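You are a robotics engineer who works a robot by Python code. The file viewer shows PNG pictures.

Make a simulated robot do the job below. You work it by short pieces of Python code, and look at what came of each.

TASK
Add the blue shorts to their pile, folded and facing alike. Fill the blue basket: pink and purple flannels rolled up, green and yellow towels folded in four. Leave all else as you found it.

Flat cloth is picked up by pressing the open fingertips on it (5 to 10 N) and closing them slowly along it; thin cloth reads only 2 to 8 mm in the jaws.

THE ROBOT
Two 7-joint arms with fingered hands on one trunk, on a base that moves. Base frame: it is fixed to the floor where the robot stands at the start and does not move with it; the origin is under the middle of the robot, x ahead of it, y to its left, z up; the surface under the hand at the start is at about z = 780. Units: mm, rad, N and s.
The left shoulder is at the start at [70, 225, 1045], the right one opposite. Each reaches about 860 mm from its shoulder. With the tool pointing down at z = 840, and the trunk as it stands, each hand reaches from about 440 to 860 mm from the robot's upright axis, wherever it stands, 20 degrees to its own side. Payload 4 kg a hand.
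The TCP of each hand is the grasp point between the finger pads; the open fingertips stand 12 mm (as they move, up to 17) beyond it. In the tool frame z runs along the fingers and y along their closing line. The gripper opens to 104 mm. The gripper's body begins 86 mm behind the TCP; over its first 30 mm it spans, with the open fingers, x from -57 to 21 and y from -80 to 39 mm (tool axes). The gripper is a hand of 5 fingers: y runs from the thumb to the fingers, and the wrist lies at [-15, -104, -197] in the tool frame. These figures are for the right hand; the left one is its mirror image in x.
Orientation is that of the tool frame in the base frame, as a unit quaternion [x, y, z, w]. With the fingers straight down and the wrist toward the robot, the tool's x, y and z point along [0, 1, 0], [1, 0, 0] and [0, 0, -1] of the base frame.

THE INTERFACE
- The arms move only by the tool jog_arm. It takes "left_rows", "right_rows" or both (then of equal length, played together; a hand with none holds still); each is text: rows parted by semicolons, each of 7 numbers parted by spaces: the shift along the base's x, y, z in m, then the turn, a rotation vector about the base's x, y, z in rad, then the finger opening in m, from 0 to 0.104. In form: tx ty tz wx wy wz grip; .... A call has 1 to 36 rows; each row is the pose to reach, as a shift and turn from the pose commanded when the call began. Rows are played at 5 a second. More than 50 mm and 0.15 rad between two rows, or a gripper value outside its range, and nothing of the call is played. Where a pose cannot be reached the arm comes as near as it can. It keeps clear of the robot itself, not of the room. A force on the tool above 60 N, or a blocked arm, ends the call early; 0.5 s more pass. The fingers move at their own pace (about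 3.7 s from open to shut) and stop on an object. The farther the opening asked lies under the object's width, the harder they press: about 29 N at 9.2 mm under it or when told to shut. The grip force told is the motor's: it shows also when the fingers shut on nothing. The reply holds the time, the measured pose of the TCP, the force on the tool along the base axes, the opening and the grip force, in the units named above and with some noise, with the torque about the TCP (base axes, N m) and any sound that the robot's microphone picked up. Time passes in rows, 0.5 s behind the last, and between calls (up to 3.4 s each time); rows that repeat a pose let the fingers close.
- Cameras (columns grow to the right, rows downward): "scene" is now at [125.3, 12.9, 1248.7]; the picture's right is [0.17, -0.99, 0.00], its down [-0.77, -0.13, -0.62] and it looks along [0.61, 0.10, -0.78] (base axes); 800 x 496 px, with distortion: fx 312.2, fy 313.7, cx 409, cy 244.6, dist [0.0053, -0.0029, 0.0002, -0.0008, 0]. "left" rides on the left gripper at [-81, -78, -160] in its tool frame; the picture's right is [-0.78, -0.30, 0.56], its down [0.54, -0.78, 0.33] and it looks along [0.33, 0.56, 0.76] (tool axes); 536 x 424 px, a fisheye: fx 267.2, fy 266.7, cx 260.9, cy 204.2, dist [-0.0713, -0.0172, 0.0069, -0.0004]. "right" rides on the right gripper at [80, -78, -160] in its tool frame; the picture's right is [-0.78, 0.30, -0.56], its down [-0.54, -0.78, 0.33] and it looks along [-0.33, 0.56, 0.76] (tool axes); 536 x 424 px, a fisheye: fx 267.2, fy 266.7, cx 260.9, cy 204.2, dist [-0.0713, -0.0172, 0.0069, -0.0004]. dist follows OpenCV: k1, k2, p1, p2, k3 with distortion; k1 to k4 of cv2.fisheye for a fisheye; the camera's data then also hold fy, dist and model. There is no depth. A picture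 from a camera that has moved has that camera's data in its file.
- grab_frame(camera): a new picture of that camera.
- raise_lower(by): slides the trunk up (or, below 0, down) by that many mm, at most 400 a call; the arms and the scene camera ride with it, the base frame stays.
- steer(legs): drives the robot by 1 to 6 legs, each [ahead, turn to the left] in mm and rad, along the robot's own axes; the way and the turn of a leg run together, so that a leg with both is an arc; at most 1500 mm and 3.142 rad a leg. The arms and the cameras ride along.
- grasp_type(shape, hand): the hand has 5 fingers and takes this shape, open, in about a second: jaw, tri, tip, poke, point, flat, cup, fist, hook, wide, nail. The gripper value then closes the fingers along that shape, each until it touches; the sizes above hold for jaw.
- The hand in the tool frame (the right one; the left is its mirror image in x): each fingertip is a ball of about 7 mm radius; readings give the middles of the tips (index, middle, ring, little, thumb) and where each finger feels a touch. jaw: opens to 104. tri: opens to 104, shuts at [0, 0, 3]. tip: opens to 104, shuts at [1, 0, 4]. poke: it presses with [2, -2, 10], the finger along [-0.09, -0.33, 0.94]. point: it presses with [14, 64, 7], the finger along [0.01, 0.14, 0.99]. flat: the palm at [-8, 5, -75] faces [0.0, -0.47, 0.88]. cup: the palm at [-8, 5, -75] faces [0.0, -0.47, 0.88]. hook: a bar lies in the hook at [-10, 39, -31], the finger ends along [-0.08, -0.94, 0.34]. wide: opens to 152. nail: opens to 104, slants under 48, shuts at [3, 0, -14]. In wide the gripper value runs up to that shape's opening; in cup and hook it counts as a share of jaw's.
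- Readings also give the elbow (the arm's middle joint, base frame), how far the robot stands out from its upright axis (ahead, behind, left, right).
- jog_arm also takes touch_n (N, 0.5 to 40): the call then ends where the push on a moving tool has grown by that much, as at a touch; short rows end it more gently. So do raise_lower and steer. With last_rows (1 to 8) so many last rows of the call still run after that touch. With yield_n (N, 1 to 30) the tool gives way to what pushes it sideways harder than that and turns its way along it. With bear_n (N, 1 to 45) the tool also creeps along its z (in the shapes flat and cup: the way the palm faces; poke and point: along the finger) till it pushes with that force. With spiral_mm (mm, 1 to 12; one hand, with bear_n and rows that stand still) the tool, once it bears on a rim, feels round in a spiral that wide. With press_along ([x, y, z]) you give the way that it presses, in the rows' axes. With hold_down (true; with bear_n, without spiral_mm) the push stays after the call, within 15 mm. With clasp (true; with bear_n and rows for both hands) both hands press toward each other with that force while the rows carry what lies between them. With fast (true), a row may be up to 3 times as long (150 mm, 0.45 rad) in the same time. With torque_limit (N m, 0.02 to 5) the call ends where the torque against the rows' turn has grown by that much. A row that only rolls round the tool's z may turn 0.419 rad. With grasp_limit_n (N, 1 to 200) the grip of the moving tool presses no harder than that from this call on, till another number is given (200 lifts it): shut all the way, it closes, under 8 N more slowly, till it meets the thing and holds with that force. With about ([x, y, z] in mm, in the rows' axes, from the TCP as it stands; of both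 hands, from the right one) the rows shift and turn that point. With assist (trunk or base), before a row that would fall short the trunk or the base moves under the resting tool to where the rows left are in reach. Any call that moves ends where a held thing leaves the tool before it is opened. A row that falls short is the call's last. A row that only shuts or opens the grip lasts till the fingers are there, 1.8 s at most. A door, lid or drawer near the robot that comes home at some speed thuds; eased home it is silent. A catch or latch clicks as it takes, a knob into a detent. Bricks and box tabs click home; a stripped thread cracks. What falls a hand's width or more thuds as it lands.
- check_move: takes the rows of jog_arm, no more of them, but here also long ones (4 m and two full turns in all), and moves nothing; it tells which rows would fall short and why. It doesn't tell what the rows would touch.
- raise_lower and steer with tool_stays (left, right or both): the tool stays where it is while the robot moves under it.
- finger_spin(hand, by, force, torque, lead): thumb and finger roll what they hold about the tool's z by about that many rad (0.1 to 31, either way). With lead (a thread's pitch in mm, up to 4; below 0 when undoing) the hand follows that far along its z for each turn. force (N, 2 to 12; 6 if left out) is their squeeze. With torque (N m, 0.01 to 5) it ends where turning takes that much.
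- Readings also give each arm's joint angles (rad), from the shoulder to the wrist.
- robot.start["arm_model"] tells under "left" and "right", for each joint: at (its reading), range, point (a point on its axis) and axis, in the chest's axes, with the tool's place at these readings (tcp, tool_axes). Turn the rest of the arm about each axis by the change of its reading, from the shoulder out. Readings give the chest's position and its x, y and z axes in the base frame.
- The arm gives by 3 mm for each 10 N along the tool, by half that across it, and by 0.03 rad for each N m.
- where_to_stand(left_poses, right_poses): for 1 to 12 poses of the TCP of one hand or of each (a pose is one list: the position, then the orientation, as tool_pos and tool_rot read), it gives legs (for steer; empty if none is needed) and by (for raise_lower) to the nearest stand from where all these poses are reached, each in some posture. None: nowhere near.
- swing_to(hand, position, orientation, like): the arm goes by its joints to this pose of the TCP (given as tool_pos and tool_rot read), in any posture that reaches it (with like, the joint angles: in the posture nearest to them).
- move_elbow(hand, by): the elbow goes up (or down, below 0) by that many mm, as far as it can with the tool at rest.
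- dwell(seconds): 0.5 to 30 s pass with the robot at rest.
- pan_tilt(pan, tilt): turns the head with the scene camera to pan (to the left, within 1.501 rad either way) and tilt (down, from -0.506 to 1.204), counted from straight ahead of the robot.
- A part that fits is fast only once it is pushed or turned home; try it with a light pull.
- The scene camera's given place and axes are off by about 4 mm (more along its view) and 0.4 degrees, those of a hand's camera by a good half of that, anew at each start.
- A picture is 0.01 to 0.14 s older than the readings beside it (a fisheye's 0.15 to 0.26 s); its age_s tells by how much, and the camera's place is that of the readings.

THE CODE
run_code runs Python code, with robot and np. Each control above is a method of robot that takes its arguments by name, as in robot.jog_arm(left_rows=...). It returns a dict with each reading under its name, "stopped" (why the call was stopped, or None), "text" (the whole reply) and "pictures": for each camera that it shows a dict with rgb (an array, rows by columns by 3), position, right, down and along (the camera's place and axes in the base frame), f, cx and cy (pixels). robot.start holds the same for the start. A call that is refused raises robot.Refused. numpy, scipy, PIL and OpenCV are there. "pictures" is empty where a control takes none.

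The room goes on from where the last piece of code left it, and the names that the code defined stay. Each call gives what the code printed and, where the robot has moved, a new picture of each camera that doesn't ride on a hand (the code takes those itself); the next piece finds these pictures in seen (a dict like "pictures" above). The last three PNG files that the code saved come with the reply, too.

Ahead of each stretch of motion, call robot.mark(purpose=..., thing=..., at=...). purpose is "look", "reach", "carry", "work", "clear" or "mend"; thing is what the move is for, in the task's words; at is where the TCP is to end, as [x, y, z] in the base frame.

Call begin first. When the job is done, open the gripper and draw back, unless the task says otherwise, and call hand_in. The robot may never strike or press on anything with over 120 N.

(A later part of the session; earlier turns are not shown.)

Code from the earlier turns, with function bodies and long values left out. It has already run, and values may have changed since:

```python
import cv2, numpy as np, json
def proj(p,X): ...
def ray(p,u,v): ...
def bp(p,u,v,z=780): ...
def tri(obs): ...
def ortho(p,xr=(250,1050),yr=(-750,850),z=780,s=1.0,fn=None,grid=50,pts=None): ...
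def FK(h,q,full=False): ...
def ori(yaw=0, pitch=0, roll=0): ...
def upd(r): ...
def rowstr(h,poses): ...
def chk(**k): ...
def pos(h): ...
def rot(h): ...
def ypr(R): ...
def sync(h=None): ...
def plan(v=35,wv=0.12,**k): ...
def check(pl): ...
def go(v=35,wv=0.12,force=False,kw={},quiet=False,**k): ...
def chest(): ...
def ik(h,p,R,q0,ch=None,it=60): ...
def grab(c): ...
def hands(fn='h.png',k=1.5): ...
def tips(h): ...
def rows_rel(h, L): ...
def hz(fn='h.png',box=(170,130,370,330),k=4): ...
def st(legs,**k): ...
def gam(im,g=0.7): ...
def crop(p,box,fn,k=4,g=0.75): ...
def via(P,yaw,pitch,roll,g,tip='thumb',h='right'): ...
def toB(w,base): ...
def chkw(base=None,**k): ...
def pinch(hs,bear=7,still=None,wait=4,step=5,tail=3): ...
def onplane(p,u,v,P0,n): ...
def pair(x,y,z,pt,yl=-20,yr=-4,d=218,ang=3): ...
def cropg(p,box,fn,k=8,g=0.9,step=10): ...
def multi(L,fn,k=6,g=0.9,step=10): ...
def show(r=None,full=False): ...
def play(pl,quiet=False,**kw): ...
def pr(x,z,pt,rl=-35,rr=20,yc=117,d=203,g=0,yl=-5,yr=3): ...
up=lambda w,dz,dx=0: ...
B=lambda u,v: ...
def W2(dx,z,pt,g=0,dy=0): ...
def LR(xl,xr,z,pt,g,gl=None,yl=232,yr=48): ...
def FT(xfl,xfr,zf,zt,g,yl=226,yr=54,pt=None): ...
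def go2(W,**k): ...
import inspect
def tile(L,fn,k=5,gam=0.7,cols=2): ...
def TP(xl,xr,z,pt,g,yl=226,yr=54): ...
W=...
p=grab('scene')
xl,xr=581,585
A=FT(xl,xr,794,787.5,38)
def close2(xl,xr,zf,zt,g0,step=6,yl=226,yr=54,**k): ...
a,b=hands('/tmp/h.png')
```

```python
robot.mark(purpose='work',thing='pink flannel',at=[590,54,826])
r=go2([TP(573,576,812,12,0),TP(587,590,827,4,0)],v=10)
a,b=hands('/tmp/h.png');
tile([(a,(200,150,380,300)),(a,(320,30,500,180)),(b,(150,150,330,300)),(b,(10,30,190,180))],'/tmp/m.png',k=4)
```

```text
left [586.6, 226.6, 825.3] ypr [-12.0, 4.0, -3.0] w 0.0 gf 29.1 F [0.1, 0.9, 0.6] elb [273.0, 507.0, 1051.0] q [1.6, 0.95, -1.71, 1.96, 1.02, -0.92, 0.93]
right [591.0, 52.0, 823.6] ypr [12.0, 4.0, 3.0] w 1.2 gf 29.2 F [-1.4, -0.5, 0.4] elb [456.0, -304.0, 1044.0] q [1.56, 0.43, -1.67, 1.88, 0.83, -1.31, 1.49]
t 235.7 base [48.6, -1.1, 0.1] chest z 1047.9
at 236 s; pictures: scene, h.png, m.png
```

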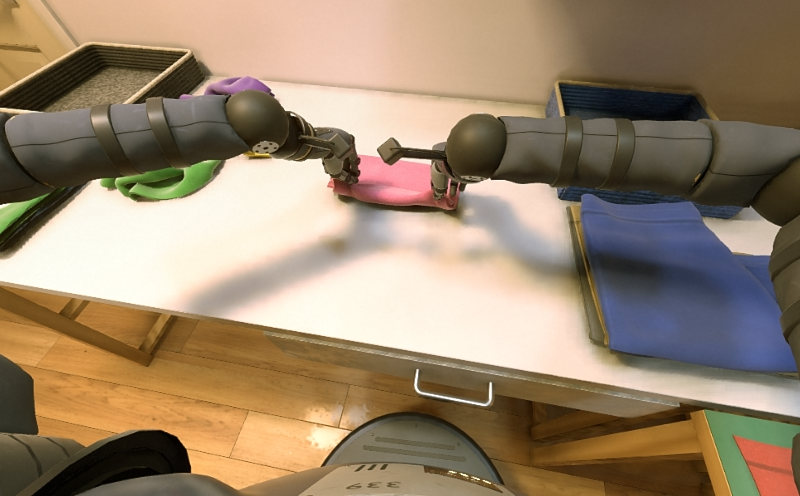

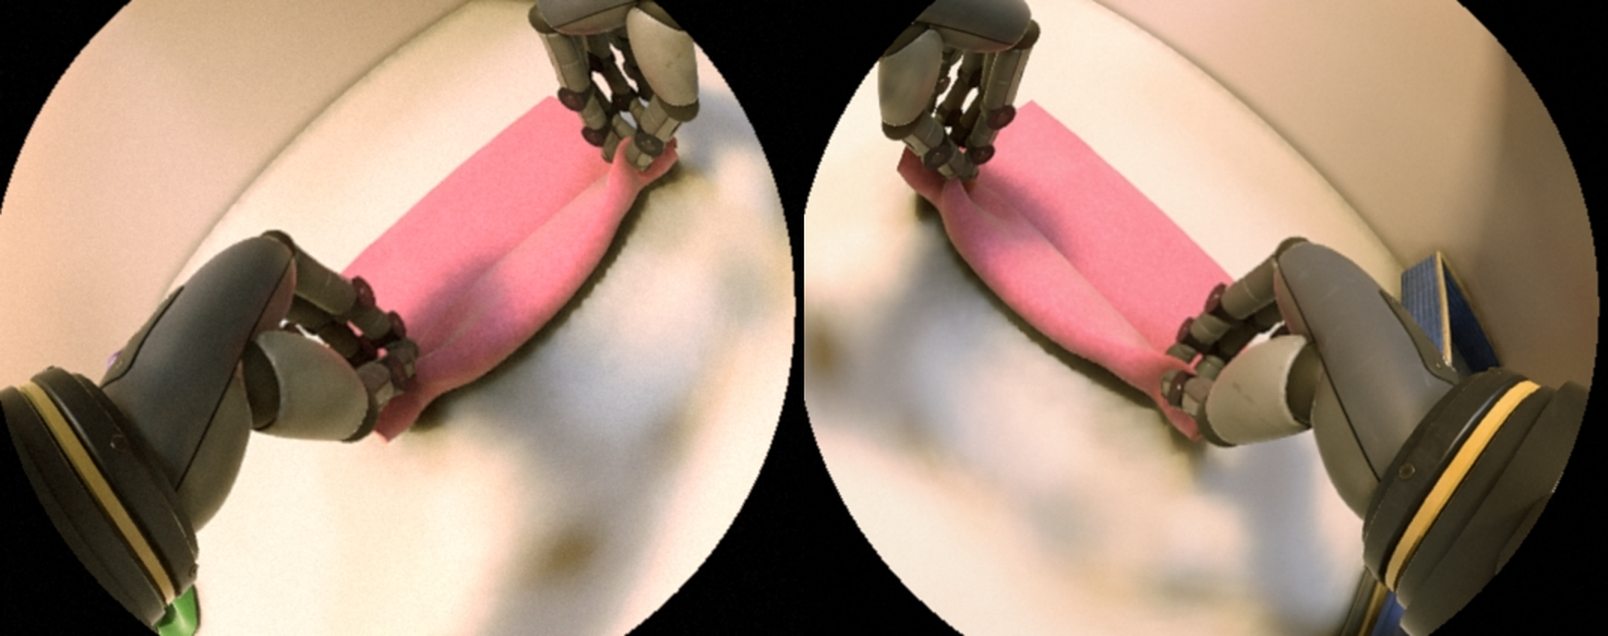

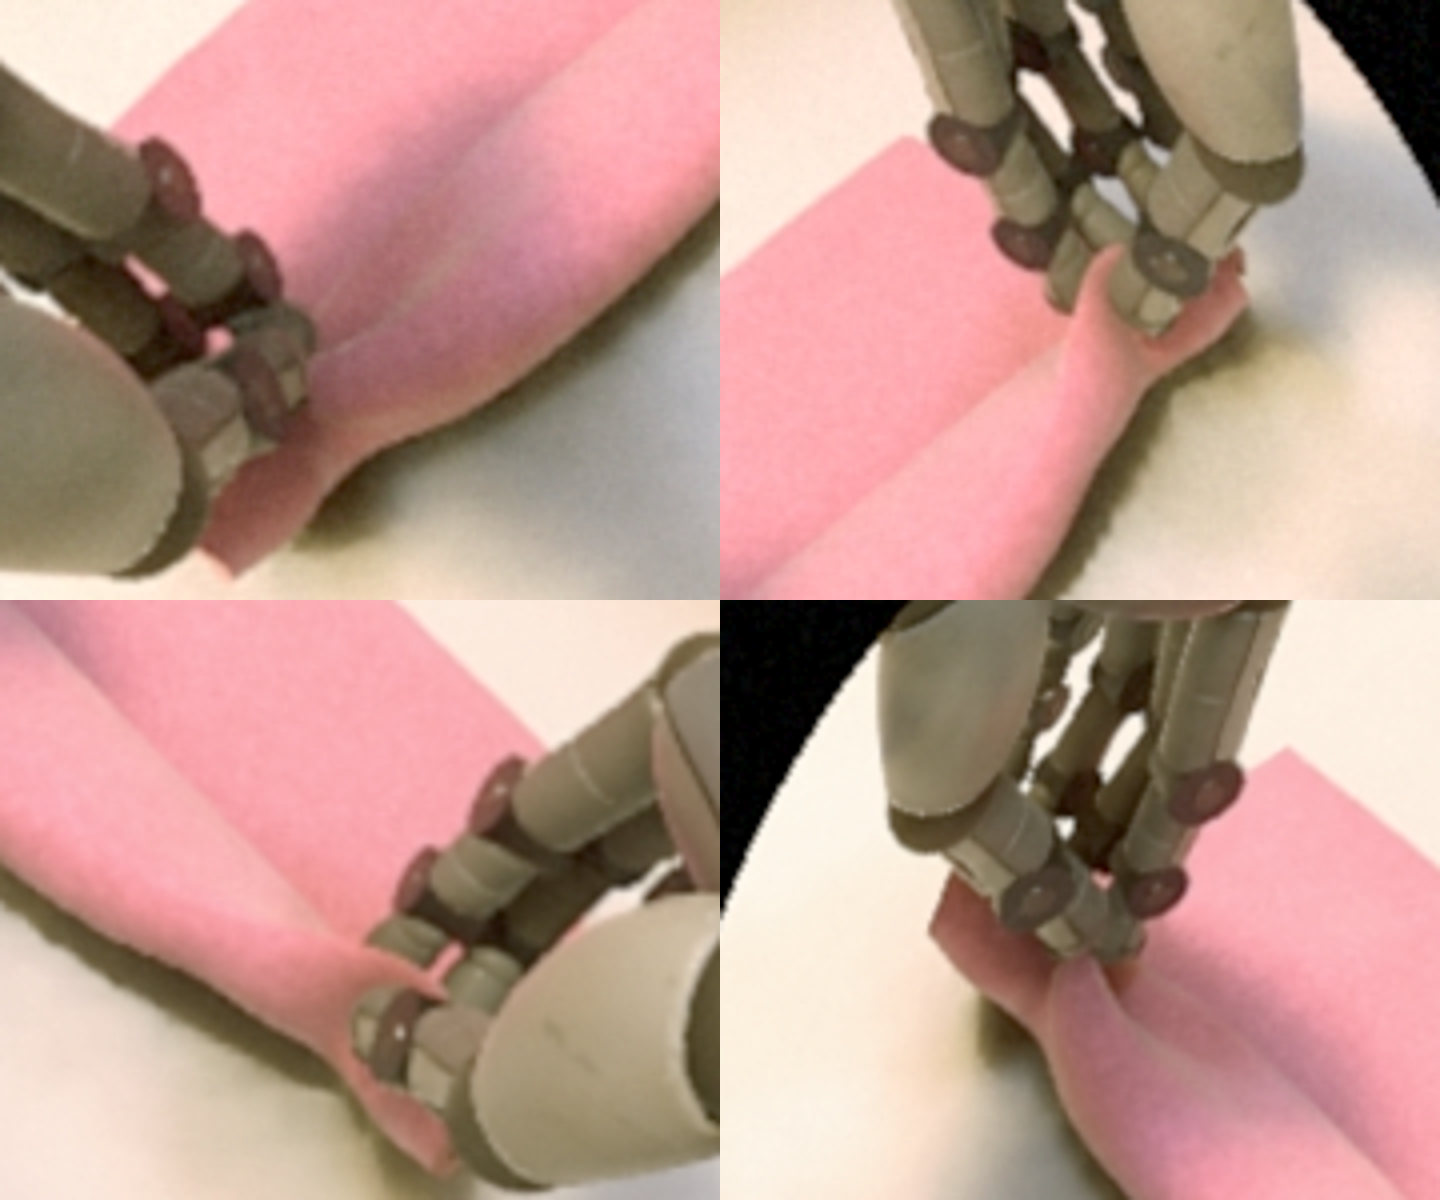

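```python
robot.mark(purpose='work',thing='pink flannel',at=[646,54,808])
r=go2([TP(604,605,838,-4,0),TP(630,628,832,-13,0),TP(648,644,809,-18,0)],v=11)
a,b=hands('/tmp/h.png');
p=grab('scene'); ortho(p,(480,850),(-60,340),790,2.5,'/tmp/o.png');
```

```text
left [648.1, 226.4, 808.1] ypr [-12.0, -18.0, -3.0] w 0.0 gf 28.8 F [-0.2, 2.1, 0.1] elb [357.0, 428.0, 1056.0] q [1.6, 0.6, -1.69, 1.35, 1.51, -1.15, 0.49]
right [643.6, 54.6, 809.4] ypr [12.0, -17.0, 3.0] w 1.2 gf 29.7 F [-0.1, -0.2, 1.9] elb [465.0, -253.0, 1041.0] q [1.54, 0.27, -1.6, 1.32, 1.29, -1.3, 1.01]
t 237.9 base [48.6, -1.1, 0.1] chest z 1050.9
at 238 s; pictures: scene, h.png, o.png
```

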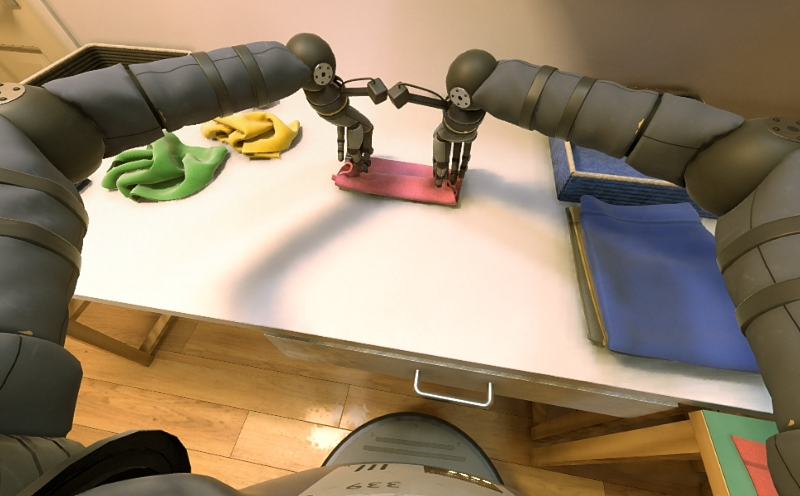

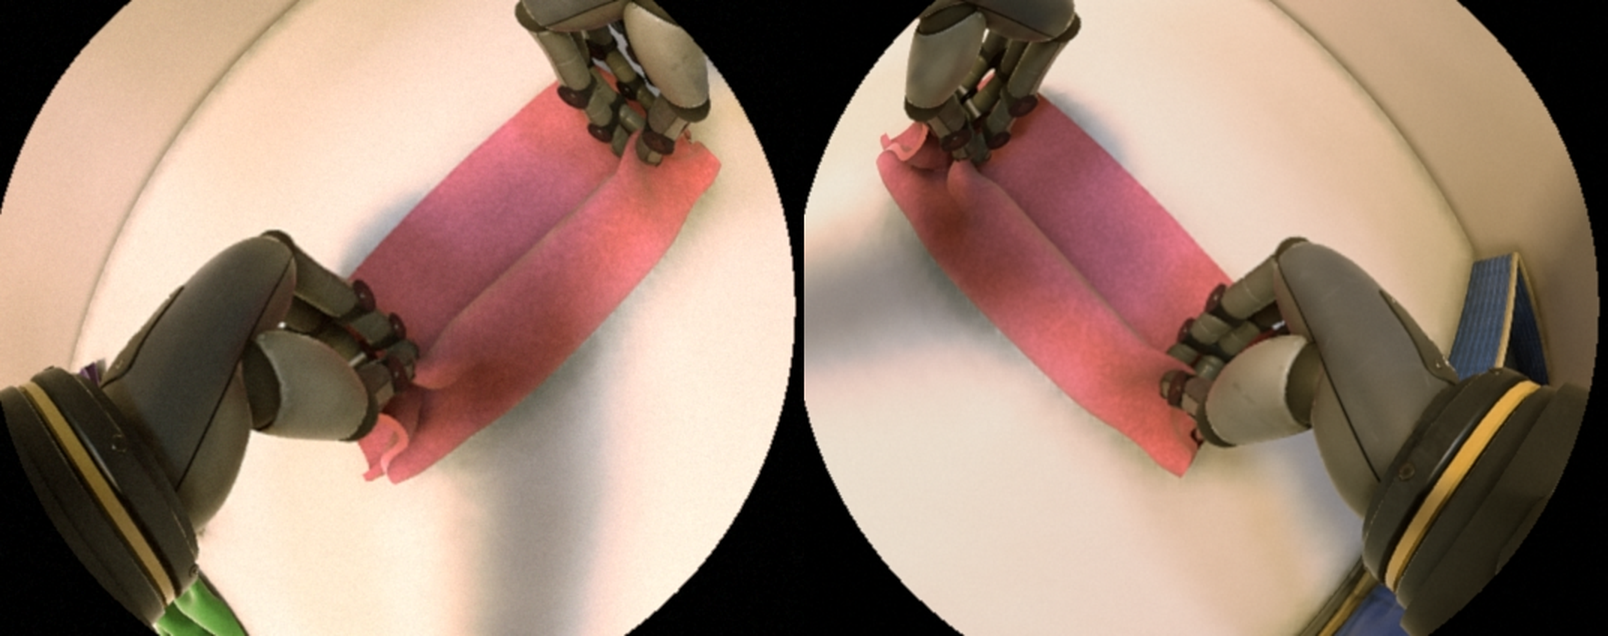

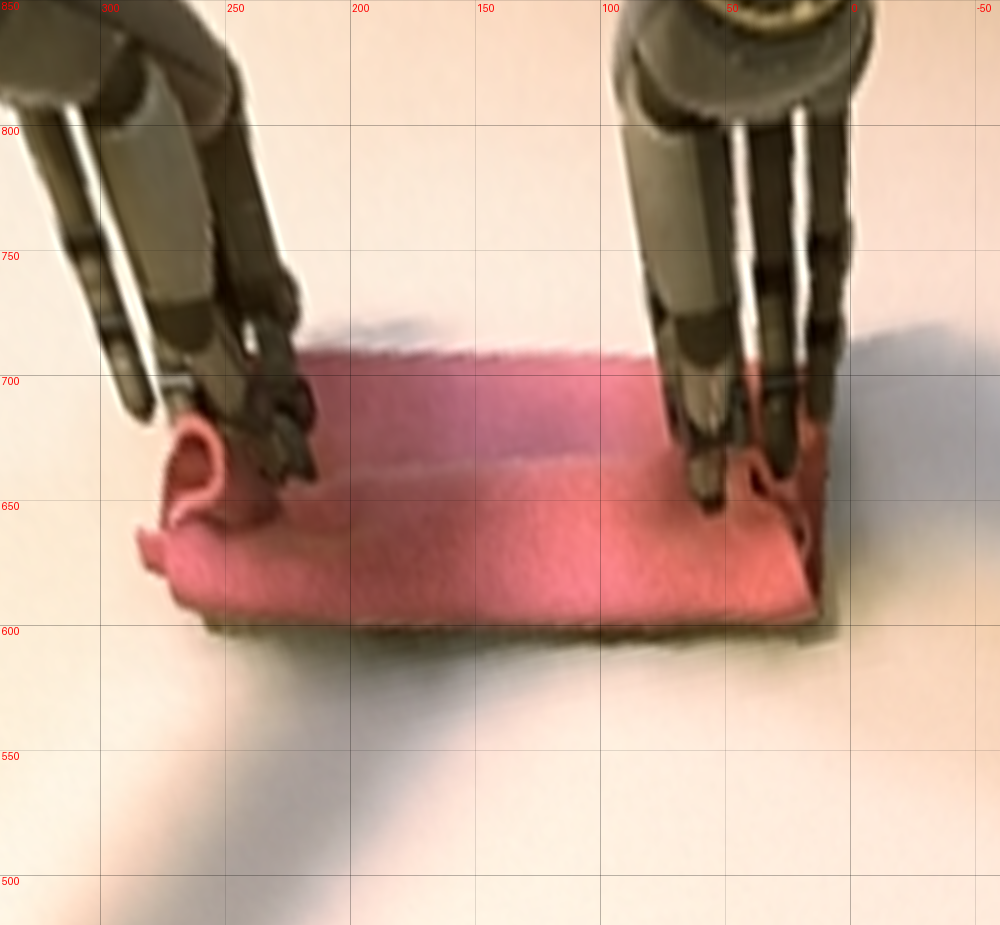

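```python
robot.mark(purpose='clear',thing='pink flannel',at=[632,54,850])
W=[LR(643,638,809,-12,12,yl=228,yr=52),LR(648,644,808,-4,28,yl=231,yr=52),LR(656,651,807,0,36,yl=234,yr=52),LR(652,648,828,3,38,yl=234,yr=51),LR(606,606,842,8,42,yl=232,yr=48)]
r=go2(W,v=[3,4,5,12,25],wv=0.07)
a,b=hands('/tmp/h.png');
p=grab('scene'); ortho(p,(480,850),(-60,340),790,2.5,'/tmp/o.png');
```

```text
left [632.8, 225.6, 850.5] ypr [-12.0, 8.0, -3.0] w 40.3 gf 0.1 F [-0.3, 1.0, -1.1] elb [290.0, 495.0, 1055.0] q [1.61, 0.88, -1.68, 1.83, 1.04, -0.87, 0.87]
right [633.7, 53.4, 849.1] ypr [12.0, 7.0, 3.0] w 40.6 gf 0.1 F [0.3, -1.9, 0.3] elb [456.0, -302.0, 1056.0] q [1.6, 0.42, -1.66, 1.78, 0.82, -1.24, 1.43]
t 241.2 base [48.7, -1.1, 0.1] chest z 1048.7
at 241 s; pictures: scene, h.png, o.png
```

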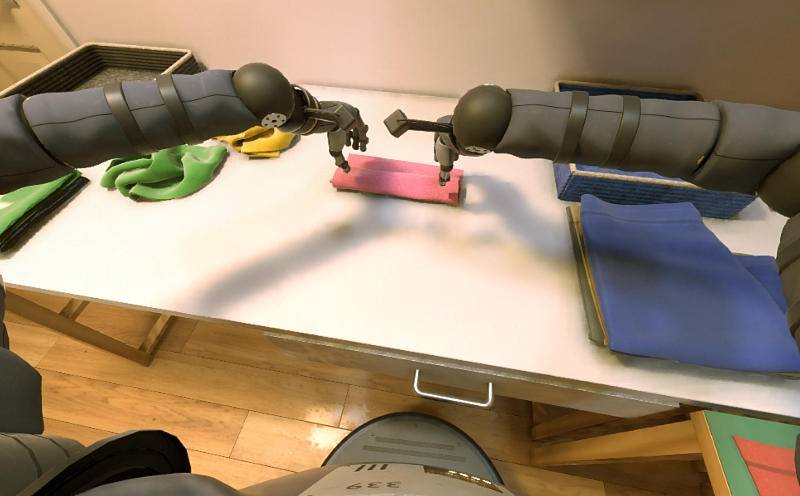

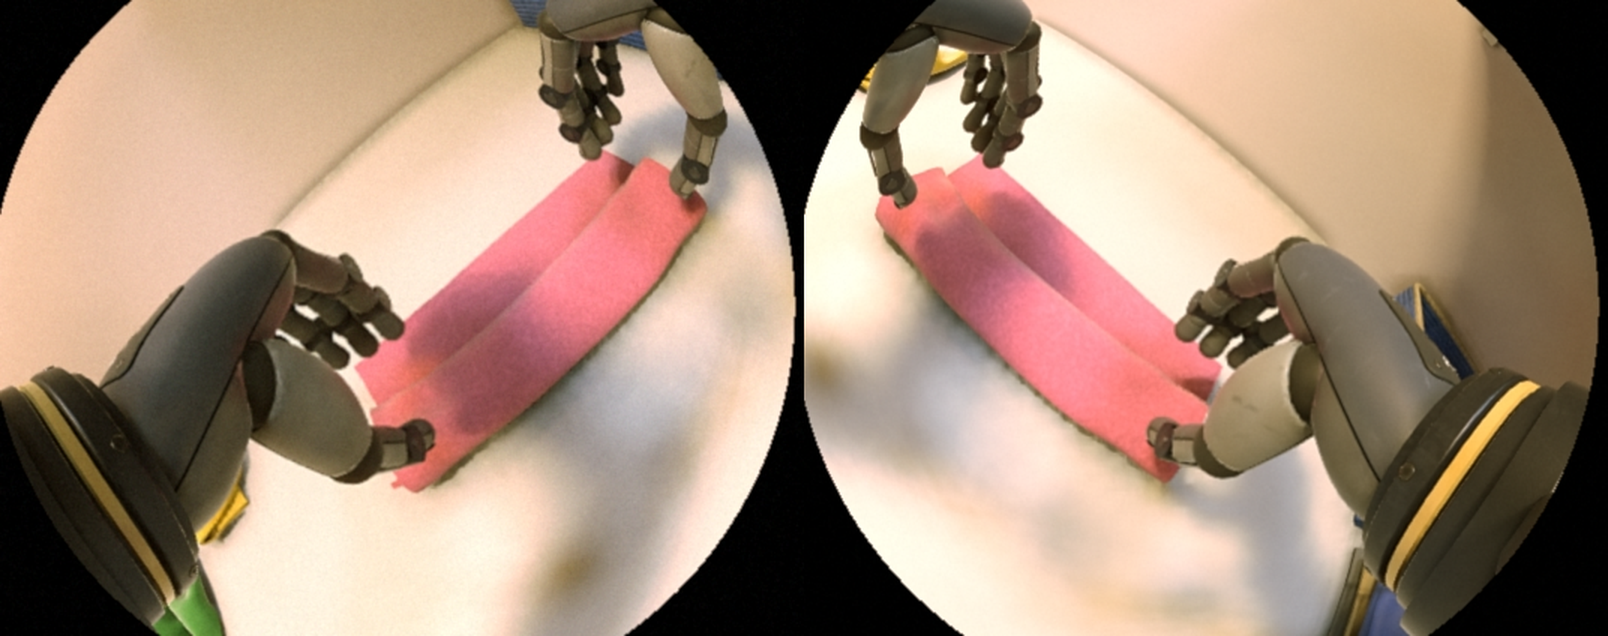

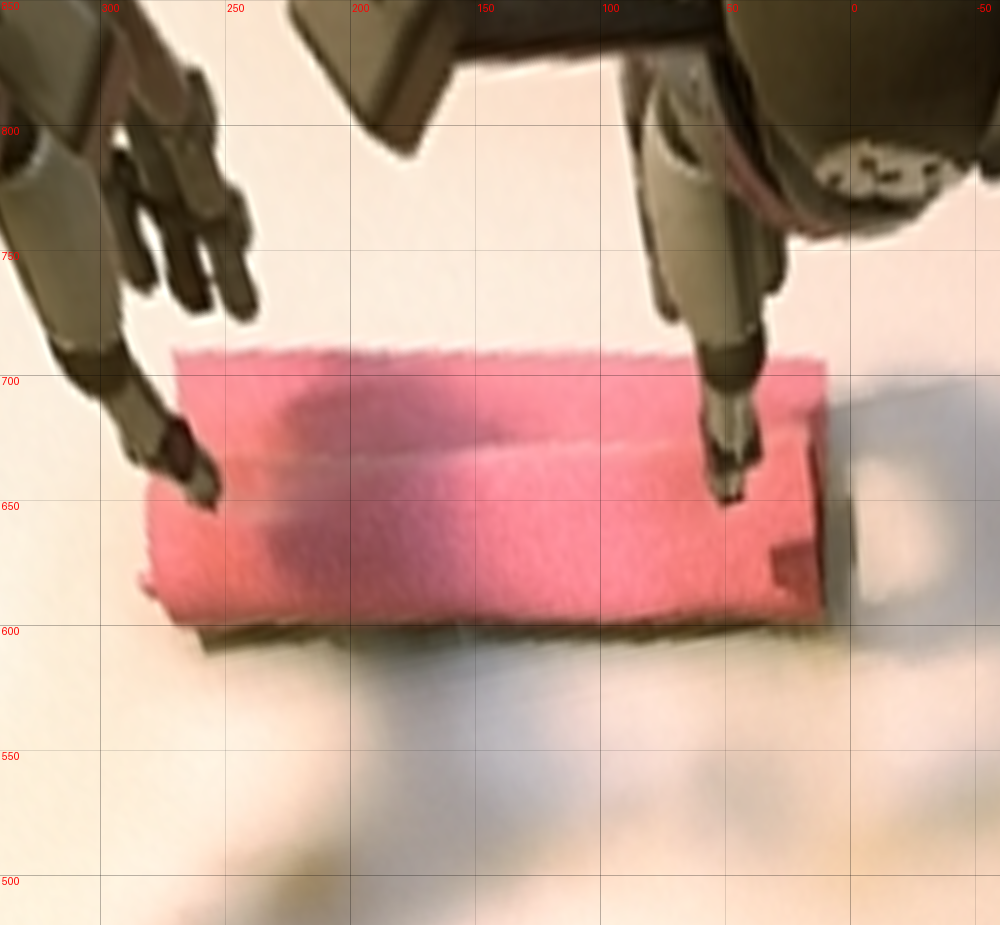

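```python
xl,xr=633,636
A=FT(xl,xr,795,786.8,40)
robot.mark(purpose='reach',thing='pink flannel',at=[float(v) for v in A[1][:3]])
r=go2([(up(A[0],30,0),up(A[1],30,0)),(up(A[0],9),up(A[1],9)),A],v=[22,13,5])
print(tips('left'),tips('right'))
robot.mark(purpose='work',thing='pink flannel',at=[624,54,795])
r=close2(xl,xr,793.5,786.0,40,5)
print(tips('left'),tips('right'))
a,b=hands('/tmp/h.png');
tile([(a,(200,150,380,300)),(a,(320,30,500,180)),(b,(150,150,330,300)),(b,(10,30,190,180))],'/tmp/m.png',k=4)
```

```text
> left_touch: [-, -, -, -, [-4.5, -31.8, 11.9]]
left [605.6, 230.0, 797.1] ypr [-12.0, 9.0, -3.0] w 39.4 gf 0.0 F [-0.4, 0.6, 5.9] elb [273.0, 506.0, 1032.0] q [1.5, 0.94, -1.72, 1.92, 0.83, -0.79, 1.0]
right [608.7, 50.6, 799.0] ypr [12.0, 9.0, 3.0] w 40.0 gf 0.1 F [0.6, -1.9, 6.9] elb [454.0, -307.0, 1027.0] q [1.51, 0.44, -1.73, 1.86, 0.64, -1.24, 1.55]
t 242.9 base [48.6, -1.1, 0.1] chest z 1049.9
[[631. 218. 798.]
 [635. 235. 797.]
 [637. 252. 800.]
 [642. 266. 811.]
 [579. 235. 790.]] [[635.  62. 800.]
 [637.  46. 798.]
 [641.  30. 802.]
 [645.  14. 813.]
 [583.  45. 791.]]
left [620.9, 225.5, 795.6] ypr [-12.0, 20.0, -3.0] w 11.5 gf 29.5 F [-1.1, 0.6, 4.3] elb [262.0, 511.0, 1006.0] q [1.36, 0.97, -1.65, 1.95, 0.48, -0.7, 1.19]
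right [623.9, 54.1, 797.9] ypr [12.0, 20.0, 3.0] w 7.4 gf 29.3 F [-1.2, 0.1, 9.7] elb [452.0, -309.0, 1009.0] q [1.45, 0.44, -1.76, 1.89, 0.36, -1.26, 1.66]
t 245.6 base [48.6, -1.1, 0.1] chest z 1049.8
[[635. 214. 798.]
 [637. 232. 797.]
 [638. 251. 797.]
 [638. 266. 809.]
 [618. 223. 795.]] [[634.  62. 798.]
 [638.  46. 798.]
 [639.  28. 799.]
 [639.  12. 810.]
 [620.  54. 795.]]
at 246 s; pictures: scene, h.png, m.png
```

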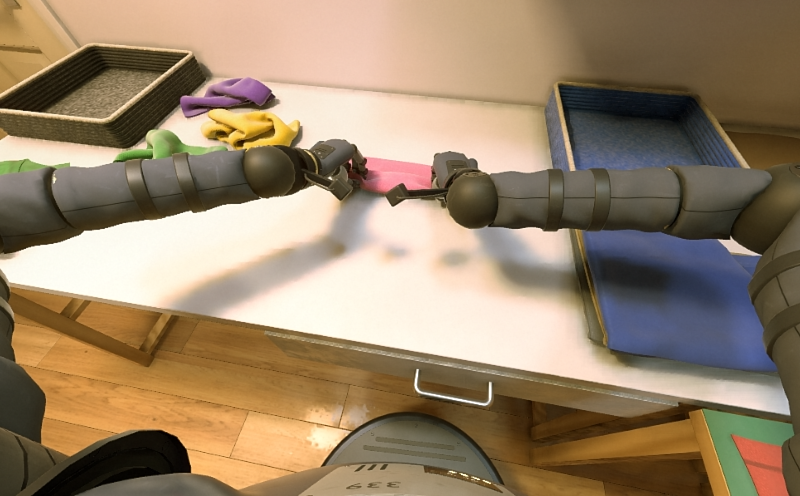

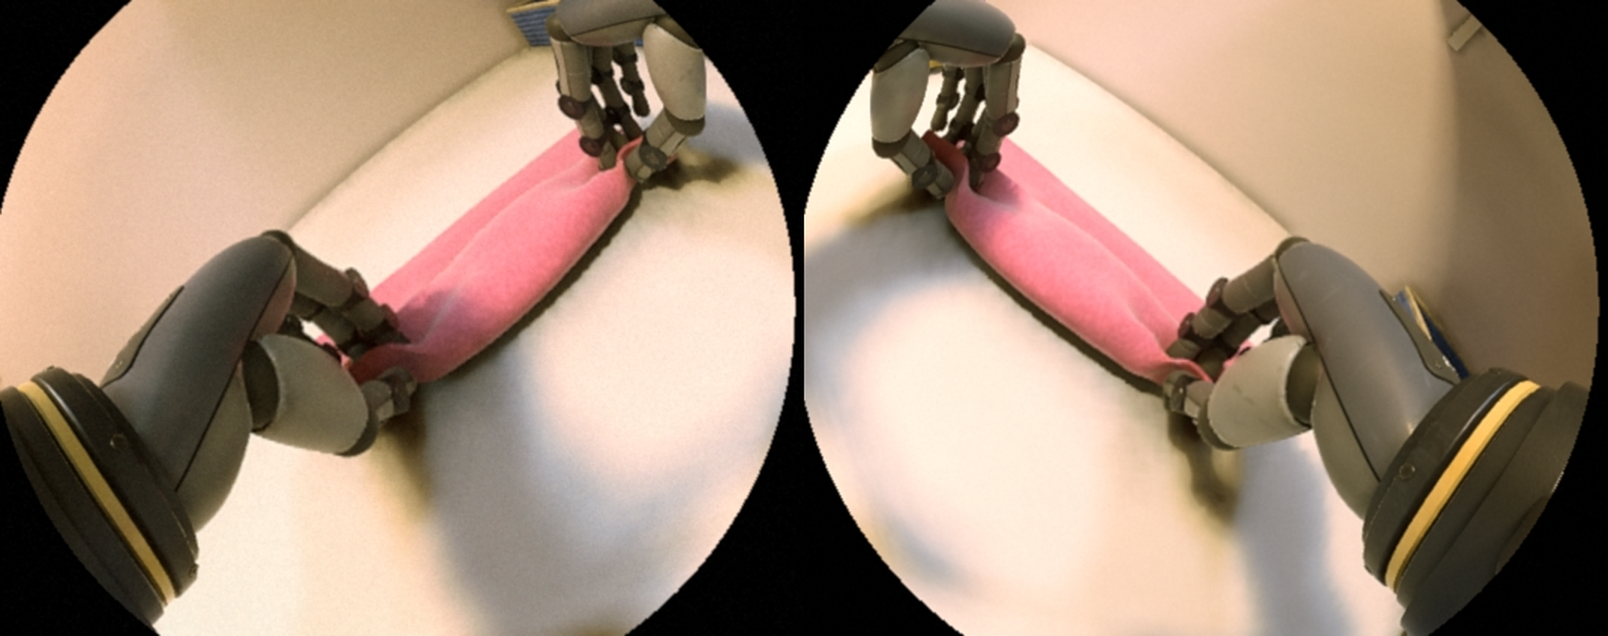

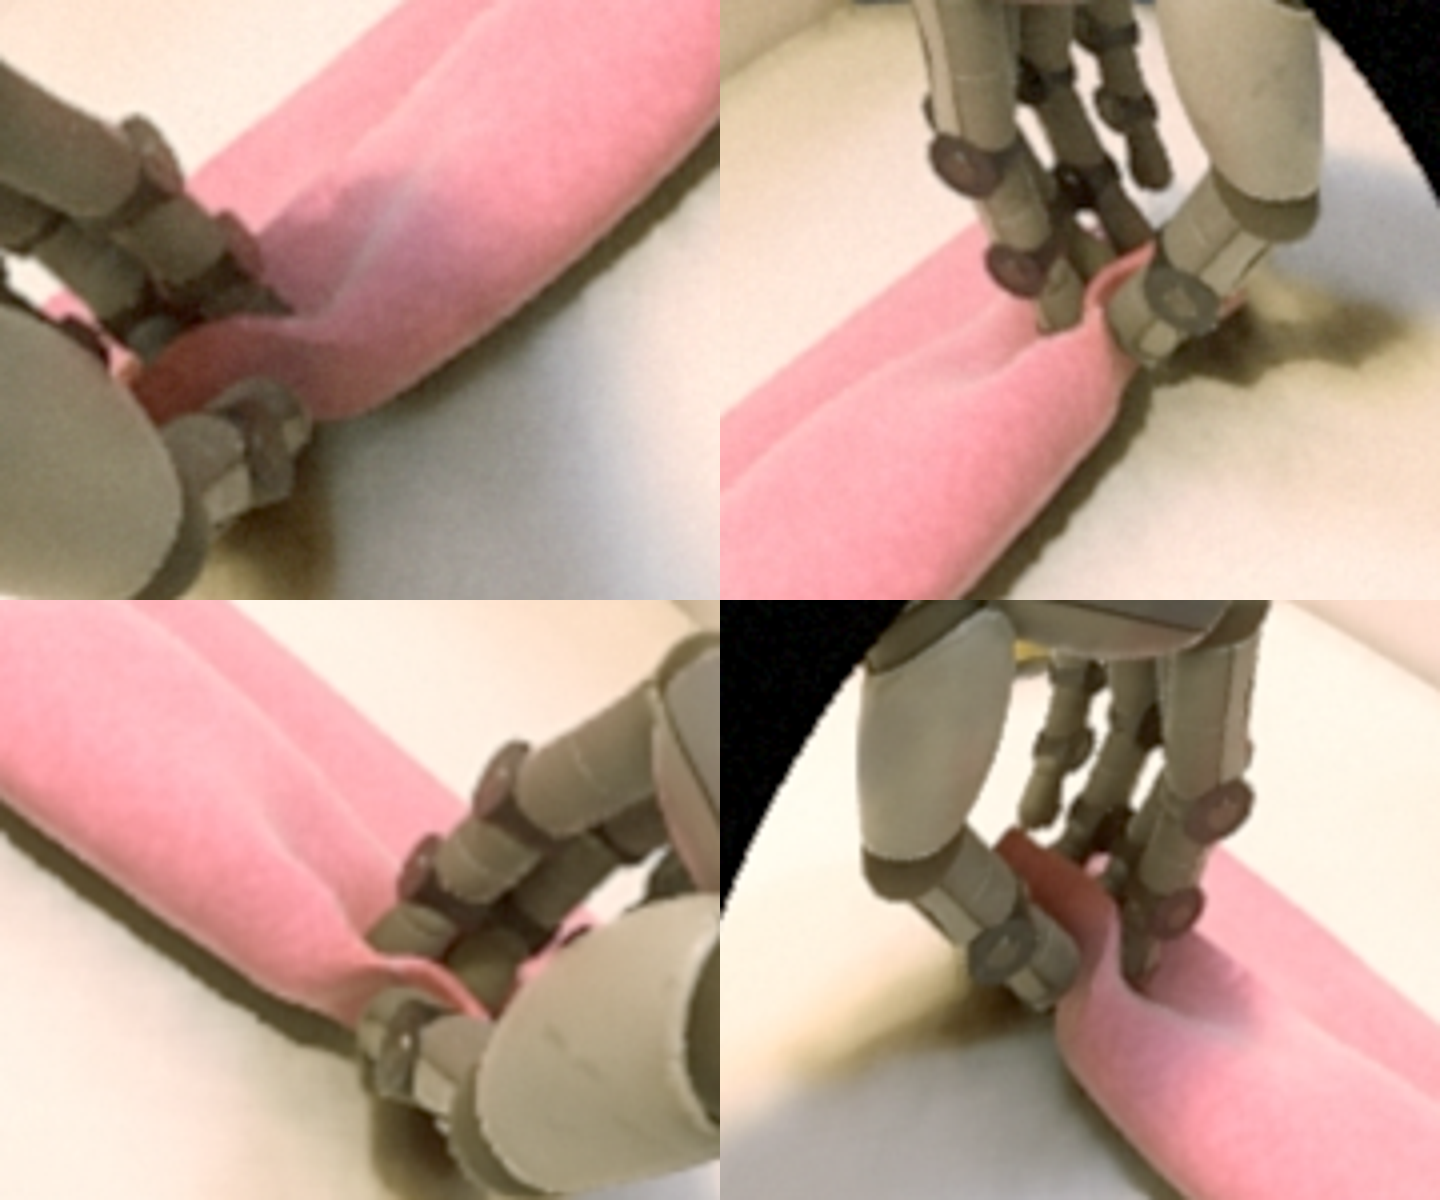

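```python
robot.mark(purpose='work',thing='pink flannel',at=[696,54,812])
r=go2([TP(626,629,813,14,0),TP(638,641,829,5,0),TP(656,658,838,-4,0),TP(679,680,833,-13,0),TP(695,695,813,-18,0)],v=11)
a,b=hands('/tmp/h.png');
p=grab('scene'); ortho(p,(530,900),(-60,340),790,2.5,'/tmp/o.png');
```

```text
left [695.1, 226.1, 810.4] ypr [-12.0, -19.0, -3.0] w 7.1 gf 29.5 F [-1.6, 1.3, 3.1] elb [383.0, 387.0, 1055.0] q [1.6, 0.45, -1.69, 1.05, 1.59, -1.17, 0.32]
right [695.3, 54.0, 809.7] ypr [12.0, -19.0, 3.0] w 3.4 gf 29.3 F [-0.5, -0.4, 2.9] elb [467.0, -217.0, 1039.0] q [1.54, 0.16, -1.58, 1.0, 1.36, -1.28, 0.79]
t 248.1 base [48.6, -1.1, 0.1] chest z 1049.4
at 248 s; pictures: scene, h.png, o.png
```

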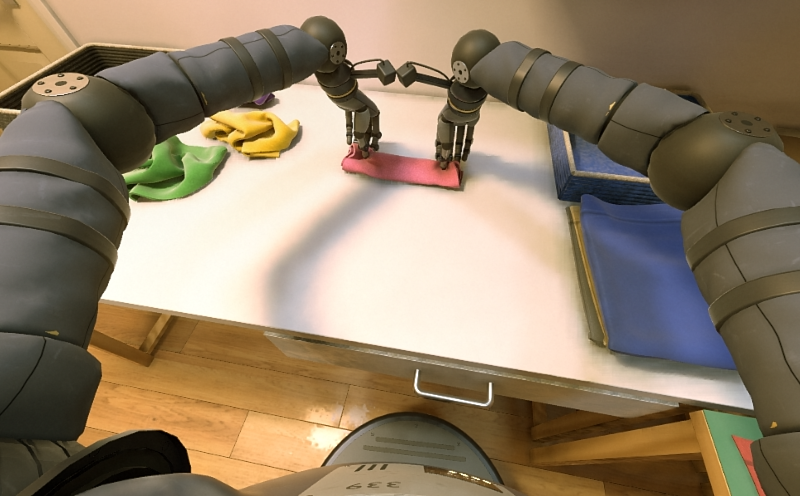

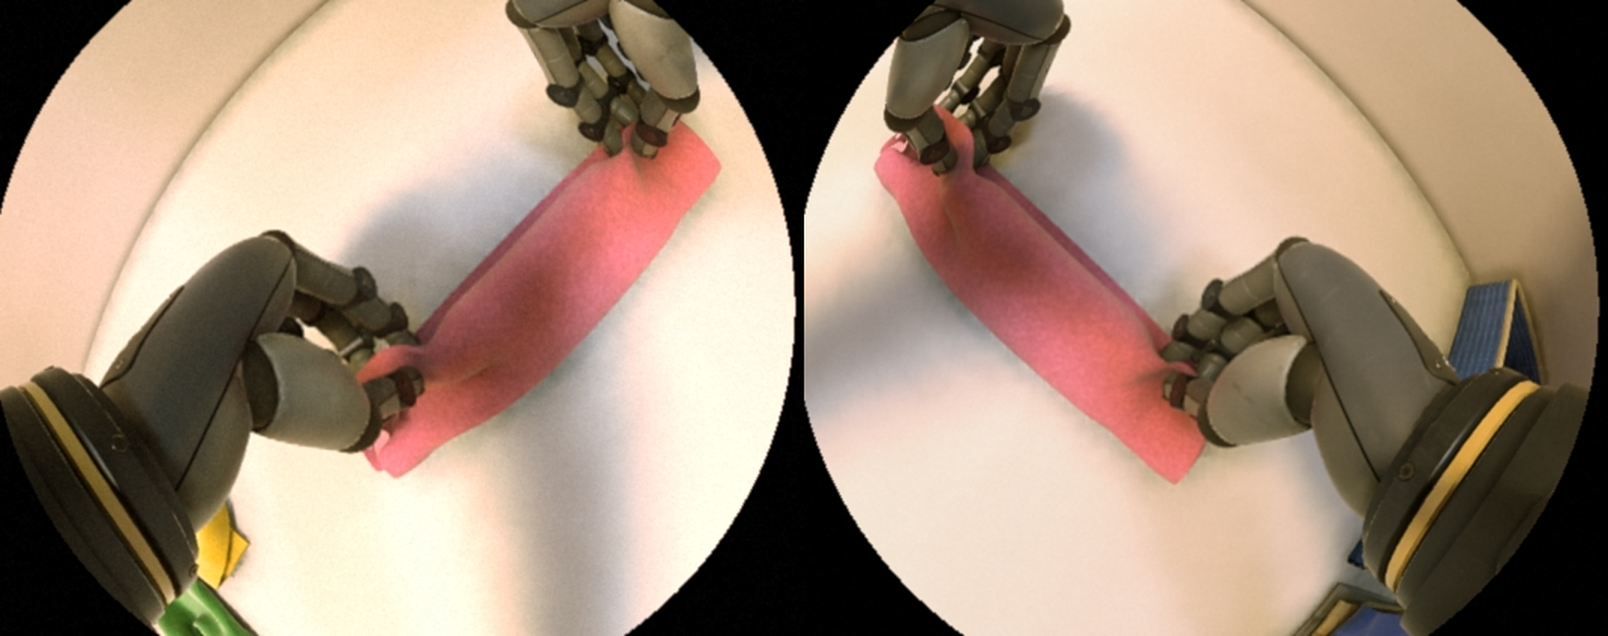

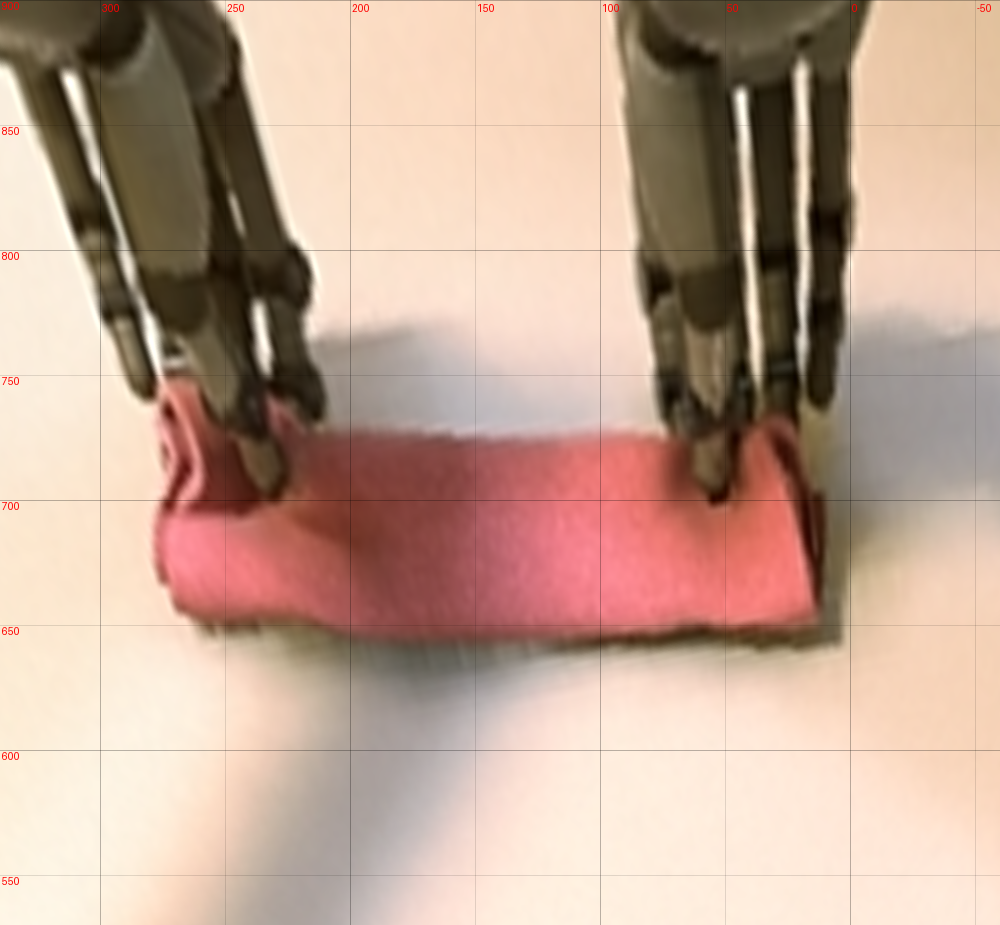

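```python
robot.mark(purpose='clear',thing='pink flannel',at=[680,54,845])
W=[LR(689,689,812,-12,14,yl=228,yr=52),LR(694,693,811,-4,30,yl=231,yr=52),LR(699,697,811,0,42,yl=233,yr=52),LR(690,690,832,2,56,yl=233,yr=51),TP(680,680,846,2,80,yl=222,yr=58)]
r=go2(W,v=[3,4,4,10,12],wv=0.07)
a,b=hands('/tmp/h.png');
p=grab('scene'); ortho(p,(530,900),(-60,340),790,2.5,'/tmp/o.png');
```

```text
left [680.3, 222.4, 846.3] ypr [-12.0, 2.0, -3.0] w 79.7 gf 0.1 F [-1.1, 0.9, 0.1] elb [330.0, 458.0, 1069.0] q [1.66, 0.72, -1.73, 1.54, 1.28, -0.86, 0.67]
right [679.7, 58.3, 846.7] ypr [12.0, 2.0, 3.0] w 77.8 gf 0.1 F [0.2, -1.4, -1.2] elb [462.0, -278.0, 1060.9] q [1.61, 0.35, -1.66, 1.51, 1.0, -1.15, 1.22]
t 252.3 base [48.6, -1.1, 0.1] chest z 1050.0
at 252 s; pictures: scene, h.png, o.png
```

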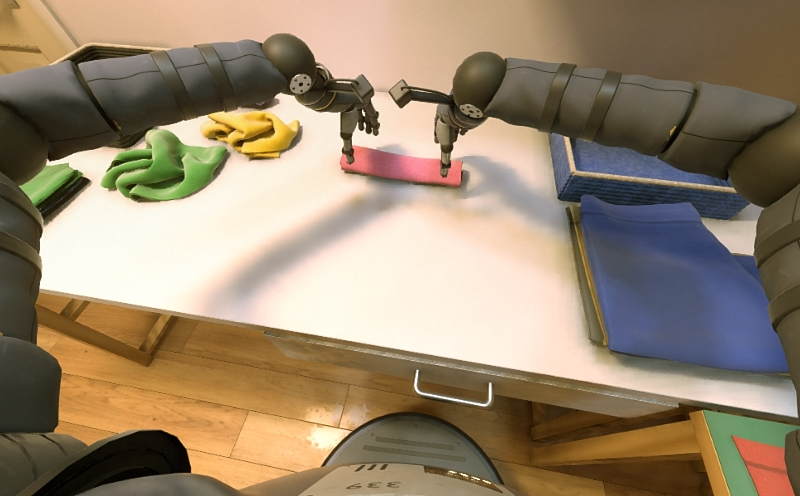

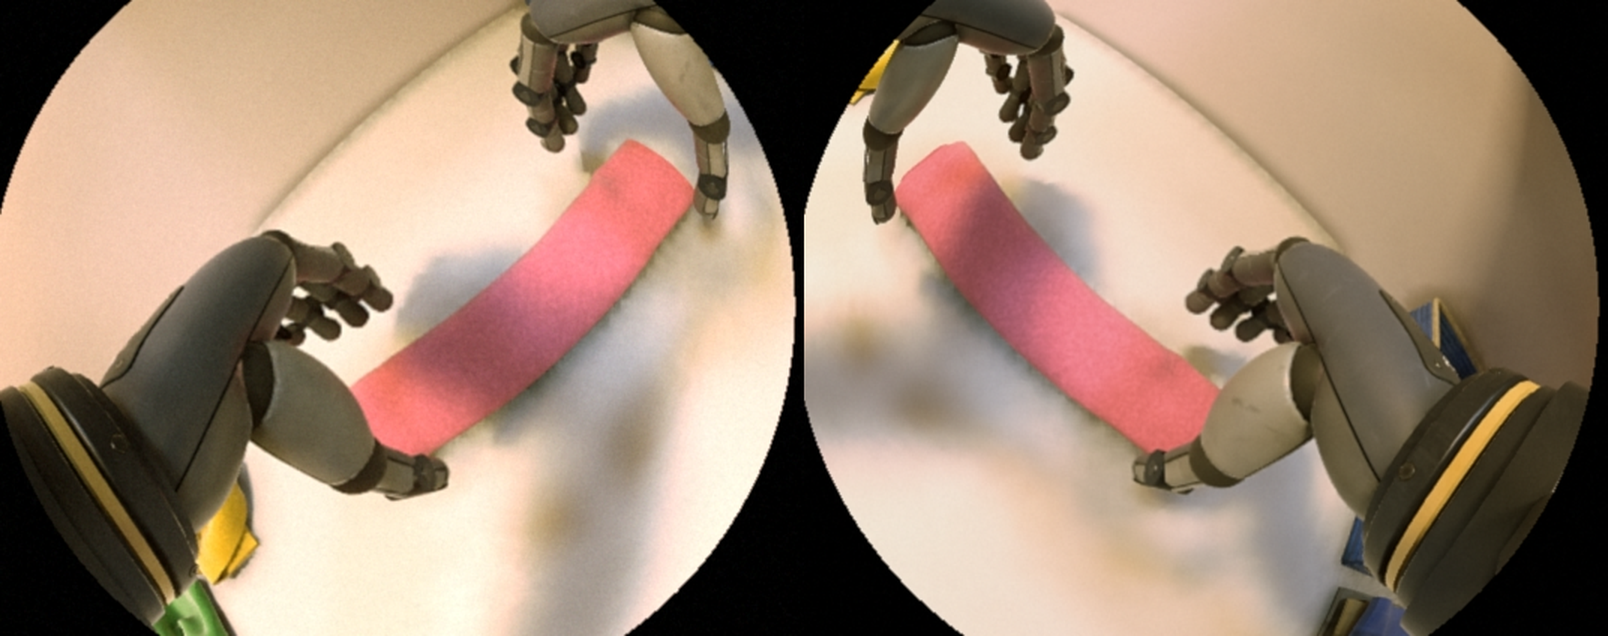

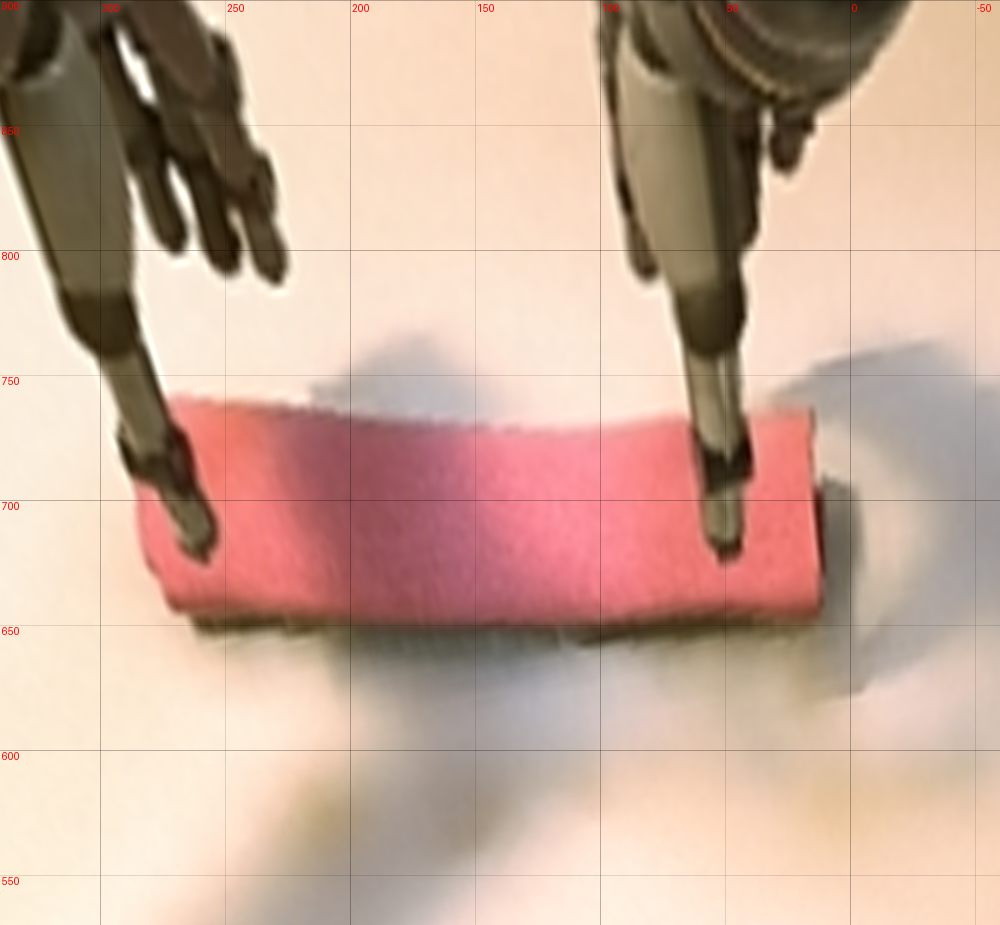

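```python
def pinkmask(im):
    im=im.astype(float); return (im[...,0]-im[...,1]>35)&(im[...,2]>im[...,1]*0.85)
def section(ps,y,mask,xr=(600,800),z0=790):
    out=[]
    for q in ps:
        xs=np.arange(xr[0],xr[1],0.5); P=np.stack([xs,np.full_like(xs,y),np.full_like(xs,z0)],-1)
        uv=proj(q,P).astype(np.float32); c=cv2.remap(q['rgb'],uv[None,:,0],uv[None,:,1],cv2.INTER_LINEAR)[0]
        m=mask(c); C=np.array(q['position'])
        if m.any():
            x0,x1=xs[m].min(),xs[m].max(); out.append((x0,x1,np.degrees(np.arctan2(C[2]-z0,x0-C[0])),np.degrees(np.arctan2(C[2]-z0,x1-C[0]))))
    return np.round(out,1)
for y in (100,140,180): print(y,section([p,a,b],y,pinkmask))
ortho(p,(600,1000),(-560,-120),866,2.2,'/tmp/o.png')
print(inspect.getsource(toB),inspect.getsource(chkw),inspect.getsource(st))
```

```text
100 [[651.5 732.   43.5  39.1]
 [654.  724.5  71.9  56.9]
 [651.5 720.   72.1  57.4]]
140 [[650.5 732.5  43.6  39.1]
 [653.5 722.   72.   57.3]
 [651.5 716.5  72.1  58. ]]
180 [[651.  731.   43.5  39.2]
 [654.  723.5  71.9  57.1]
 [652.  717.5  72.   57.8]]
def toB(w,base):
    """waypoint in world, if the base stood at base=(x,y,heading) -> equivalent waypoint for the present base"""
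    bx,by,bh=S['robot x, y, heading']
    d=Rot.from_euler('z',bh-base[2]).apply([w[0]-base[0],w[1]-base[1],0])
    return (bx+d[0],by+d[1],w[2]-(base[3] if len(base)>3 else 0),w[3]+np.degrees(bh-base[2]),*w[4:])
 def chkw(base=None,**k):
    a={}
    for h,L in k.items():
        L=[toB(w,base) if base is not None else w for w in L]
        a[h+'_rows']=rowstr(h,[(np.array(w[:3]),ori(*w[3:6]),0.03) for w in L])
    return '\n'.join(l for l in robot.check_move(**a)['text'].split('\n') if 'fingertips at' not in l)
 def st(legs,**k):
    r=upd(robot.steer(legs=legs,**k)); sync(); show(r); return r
at 252 s; pictures: o.png
```

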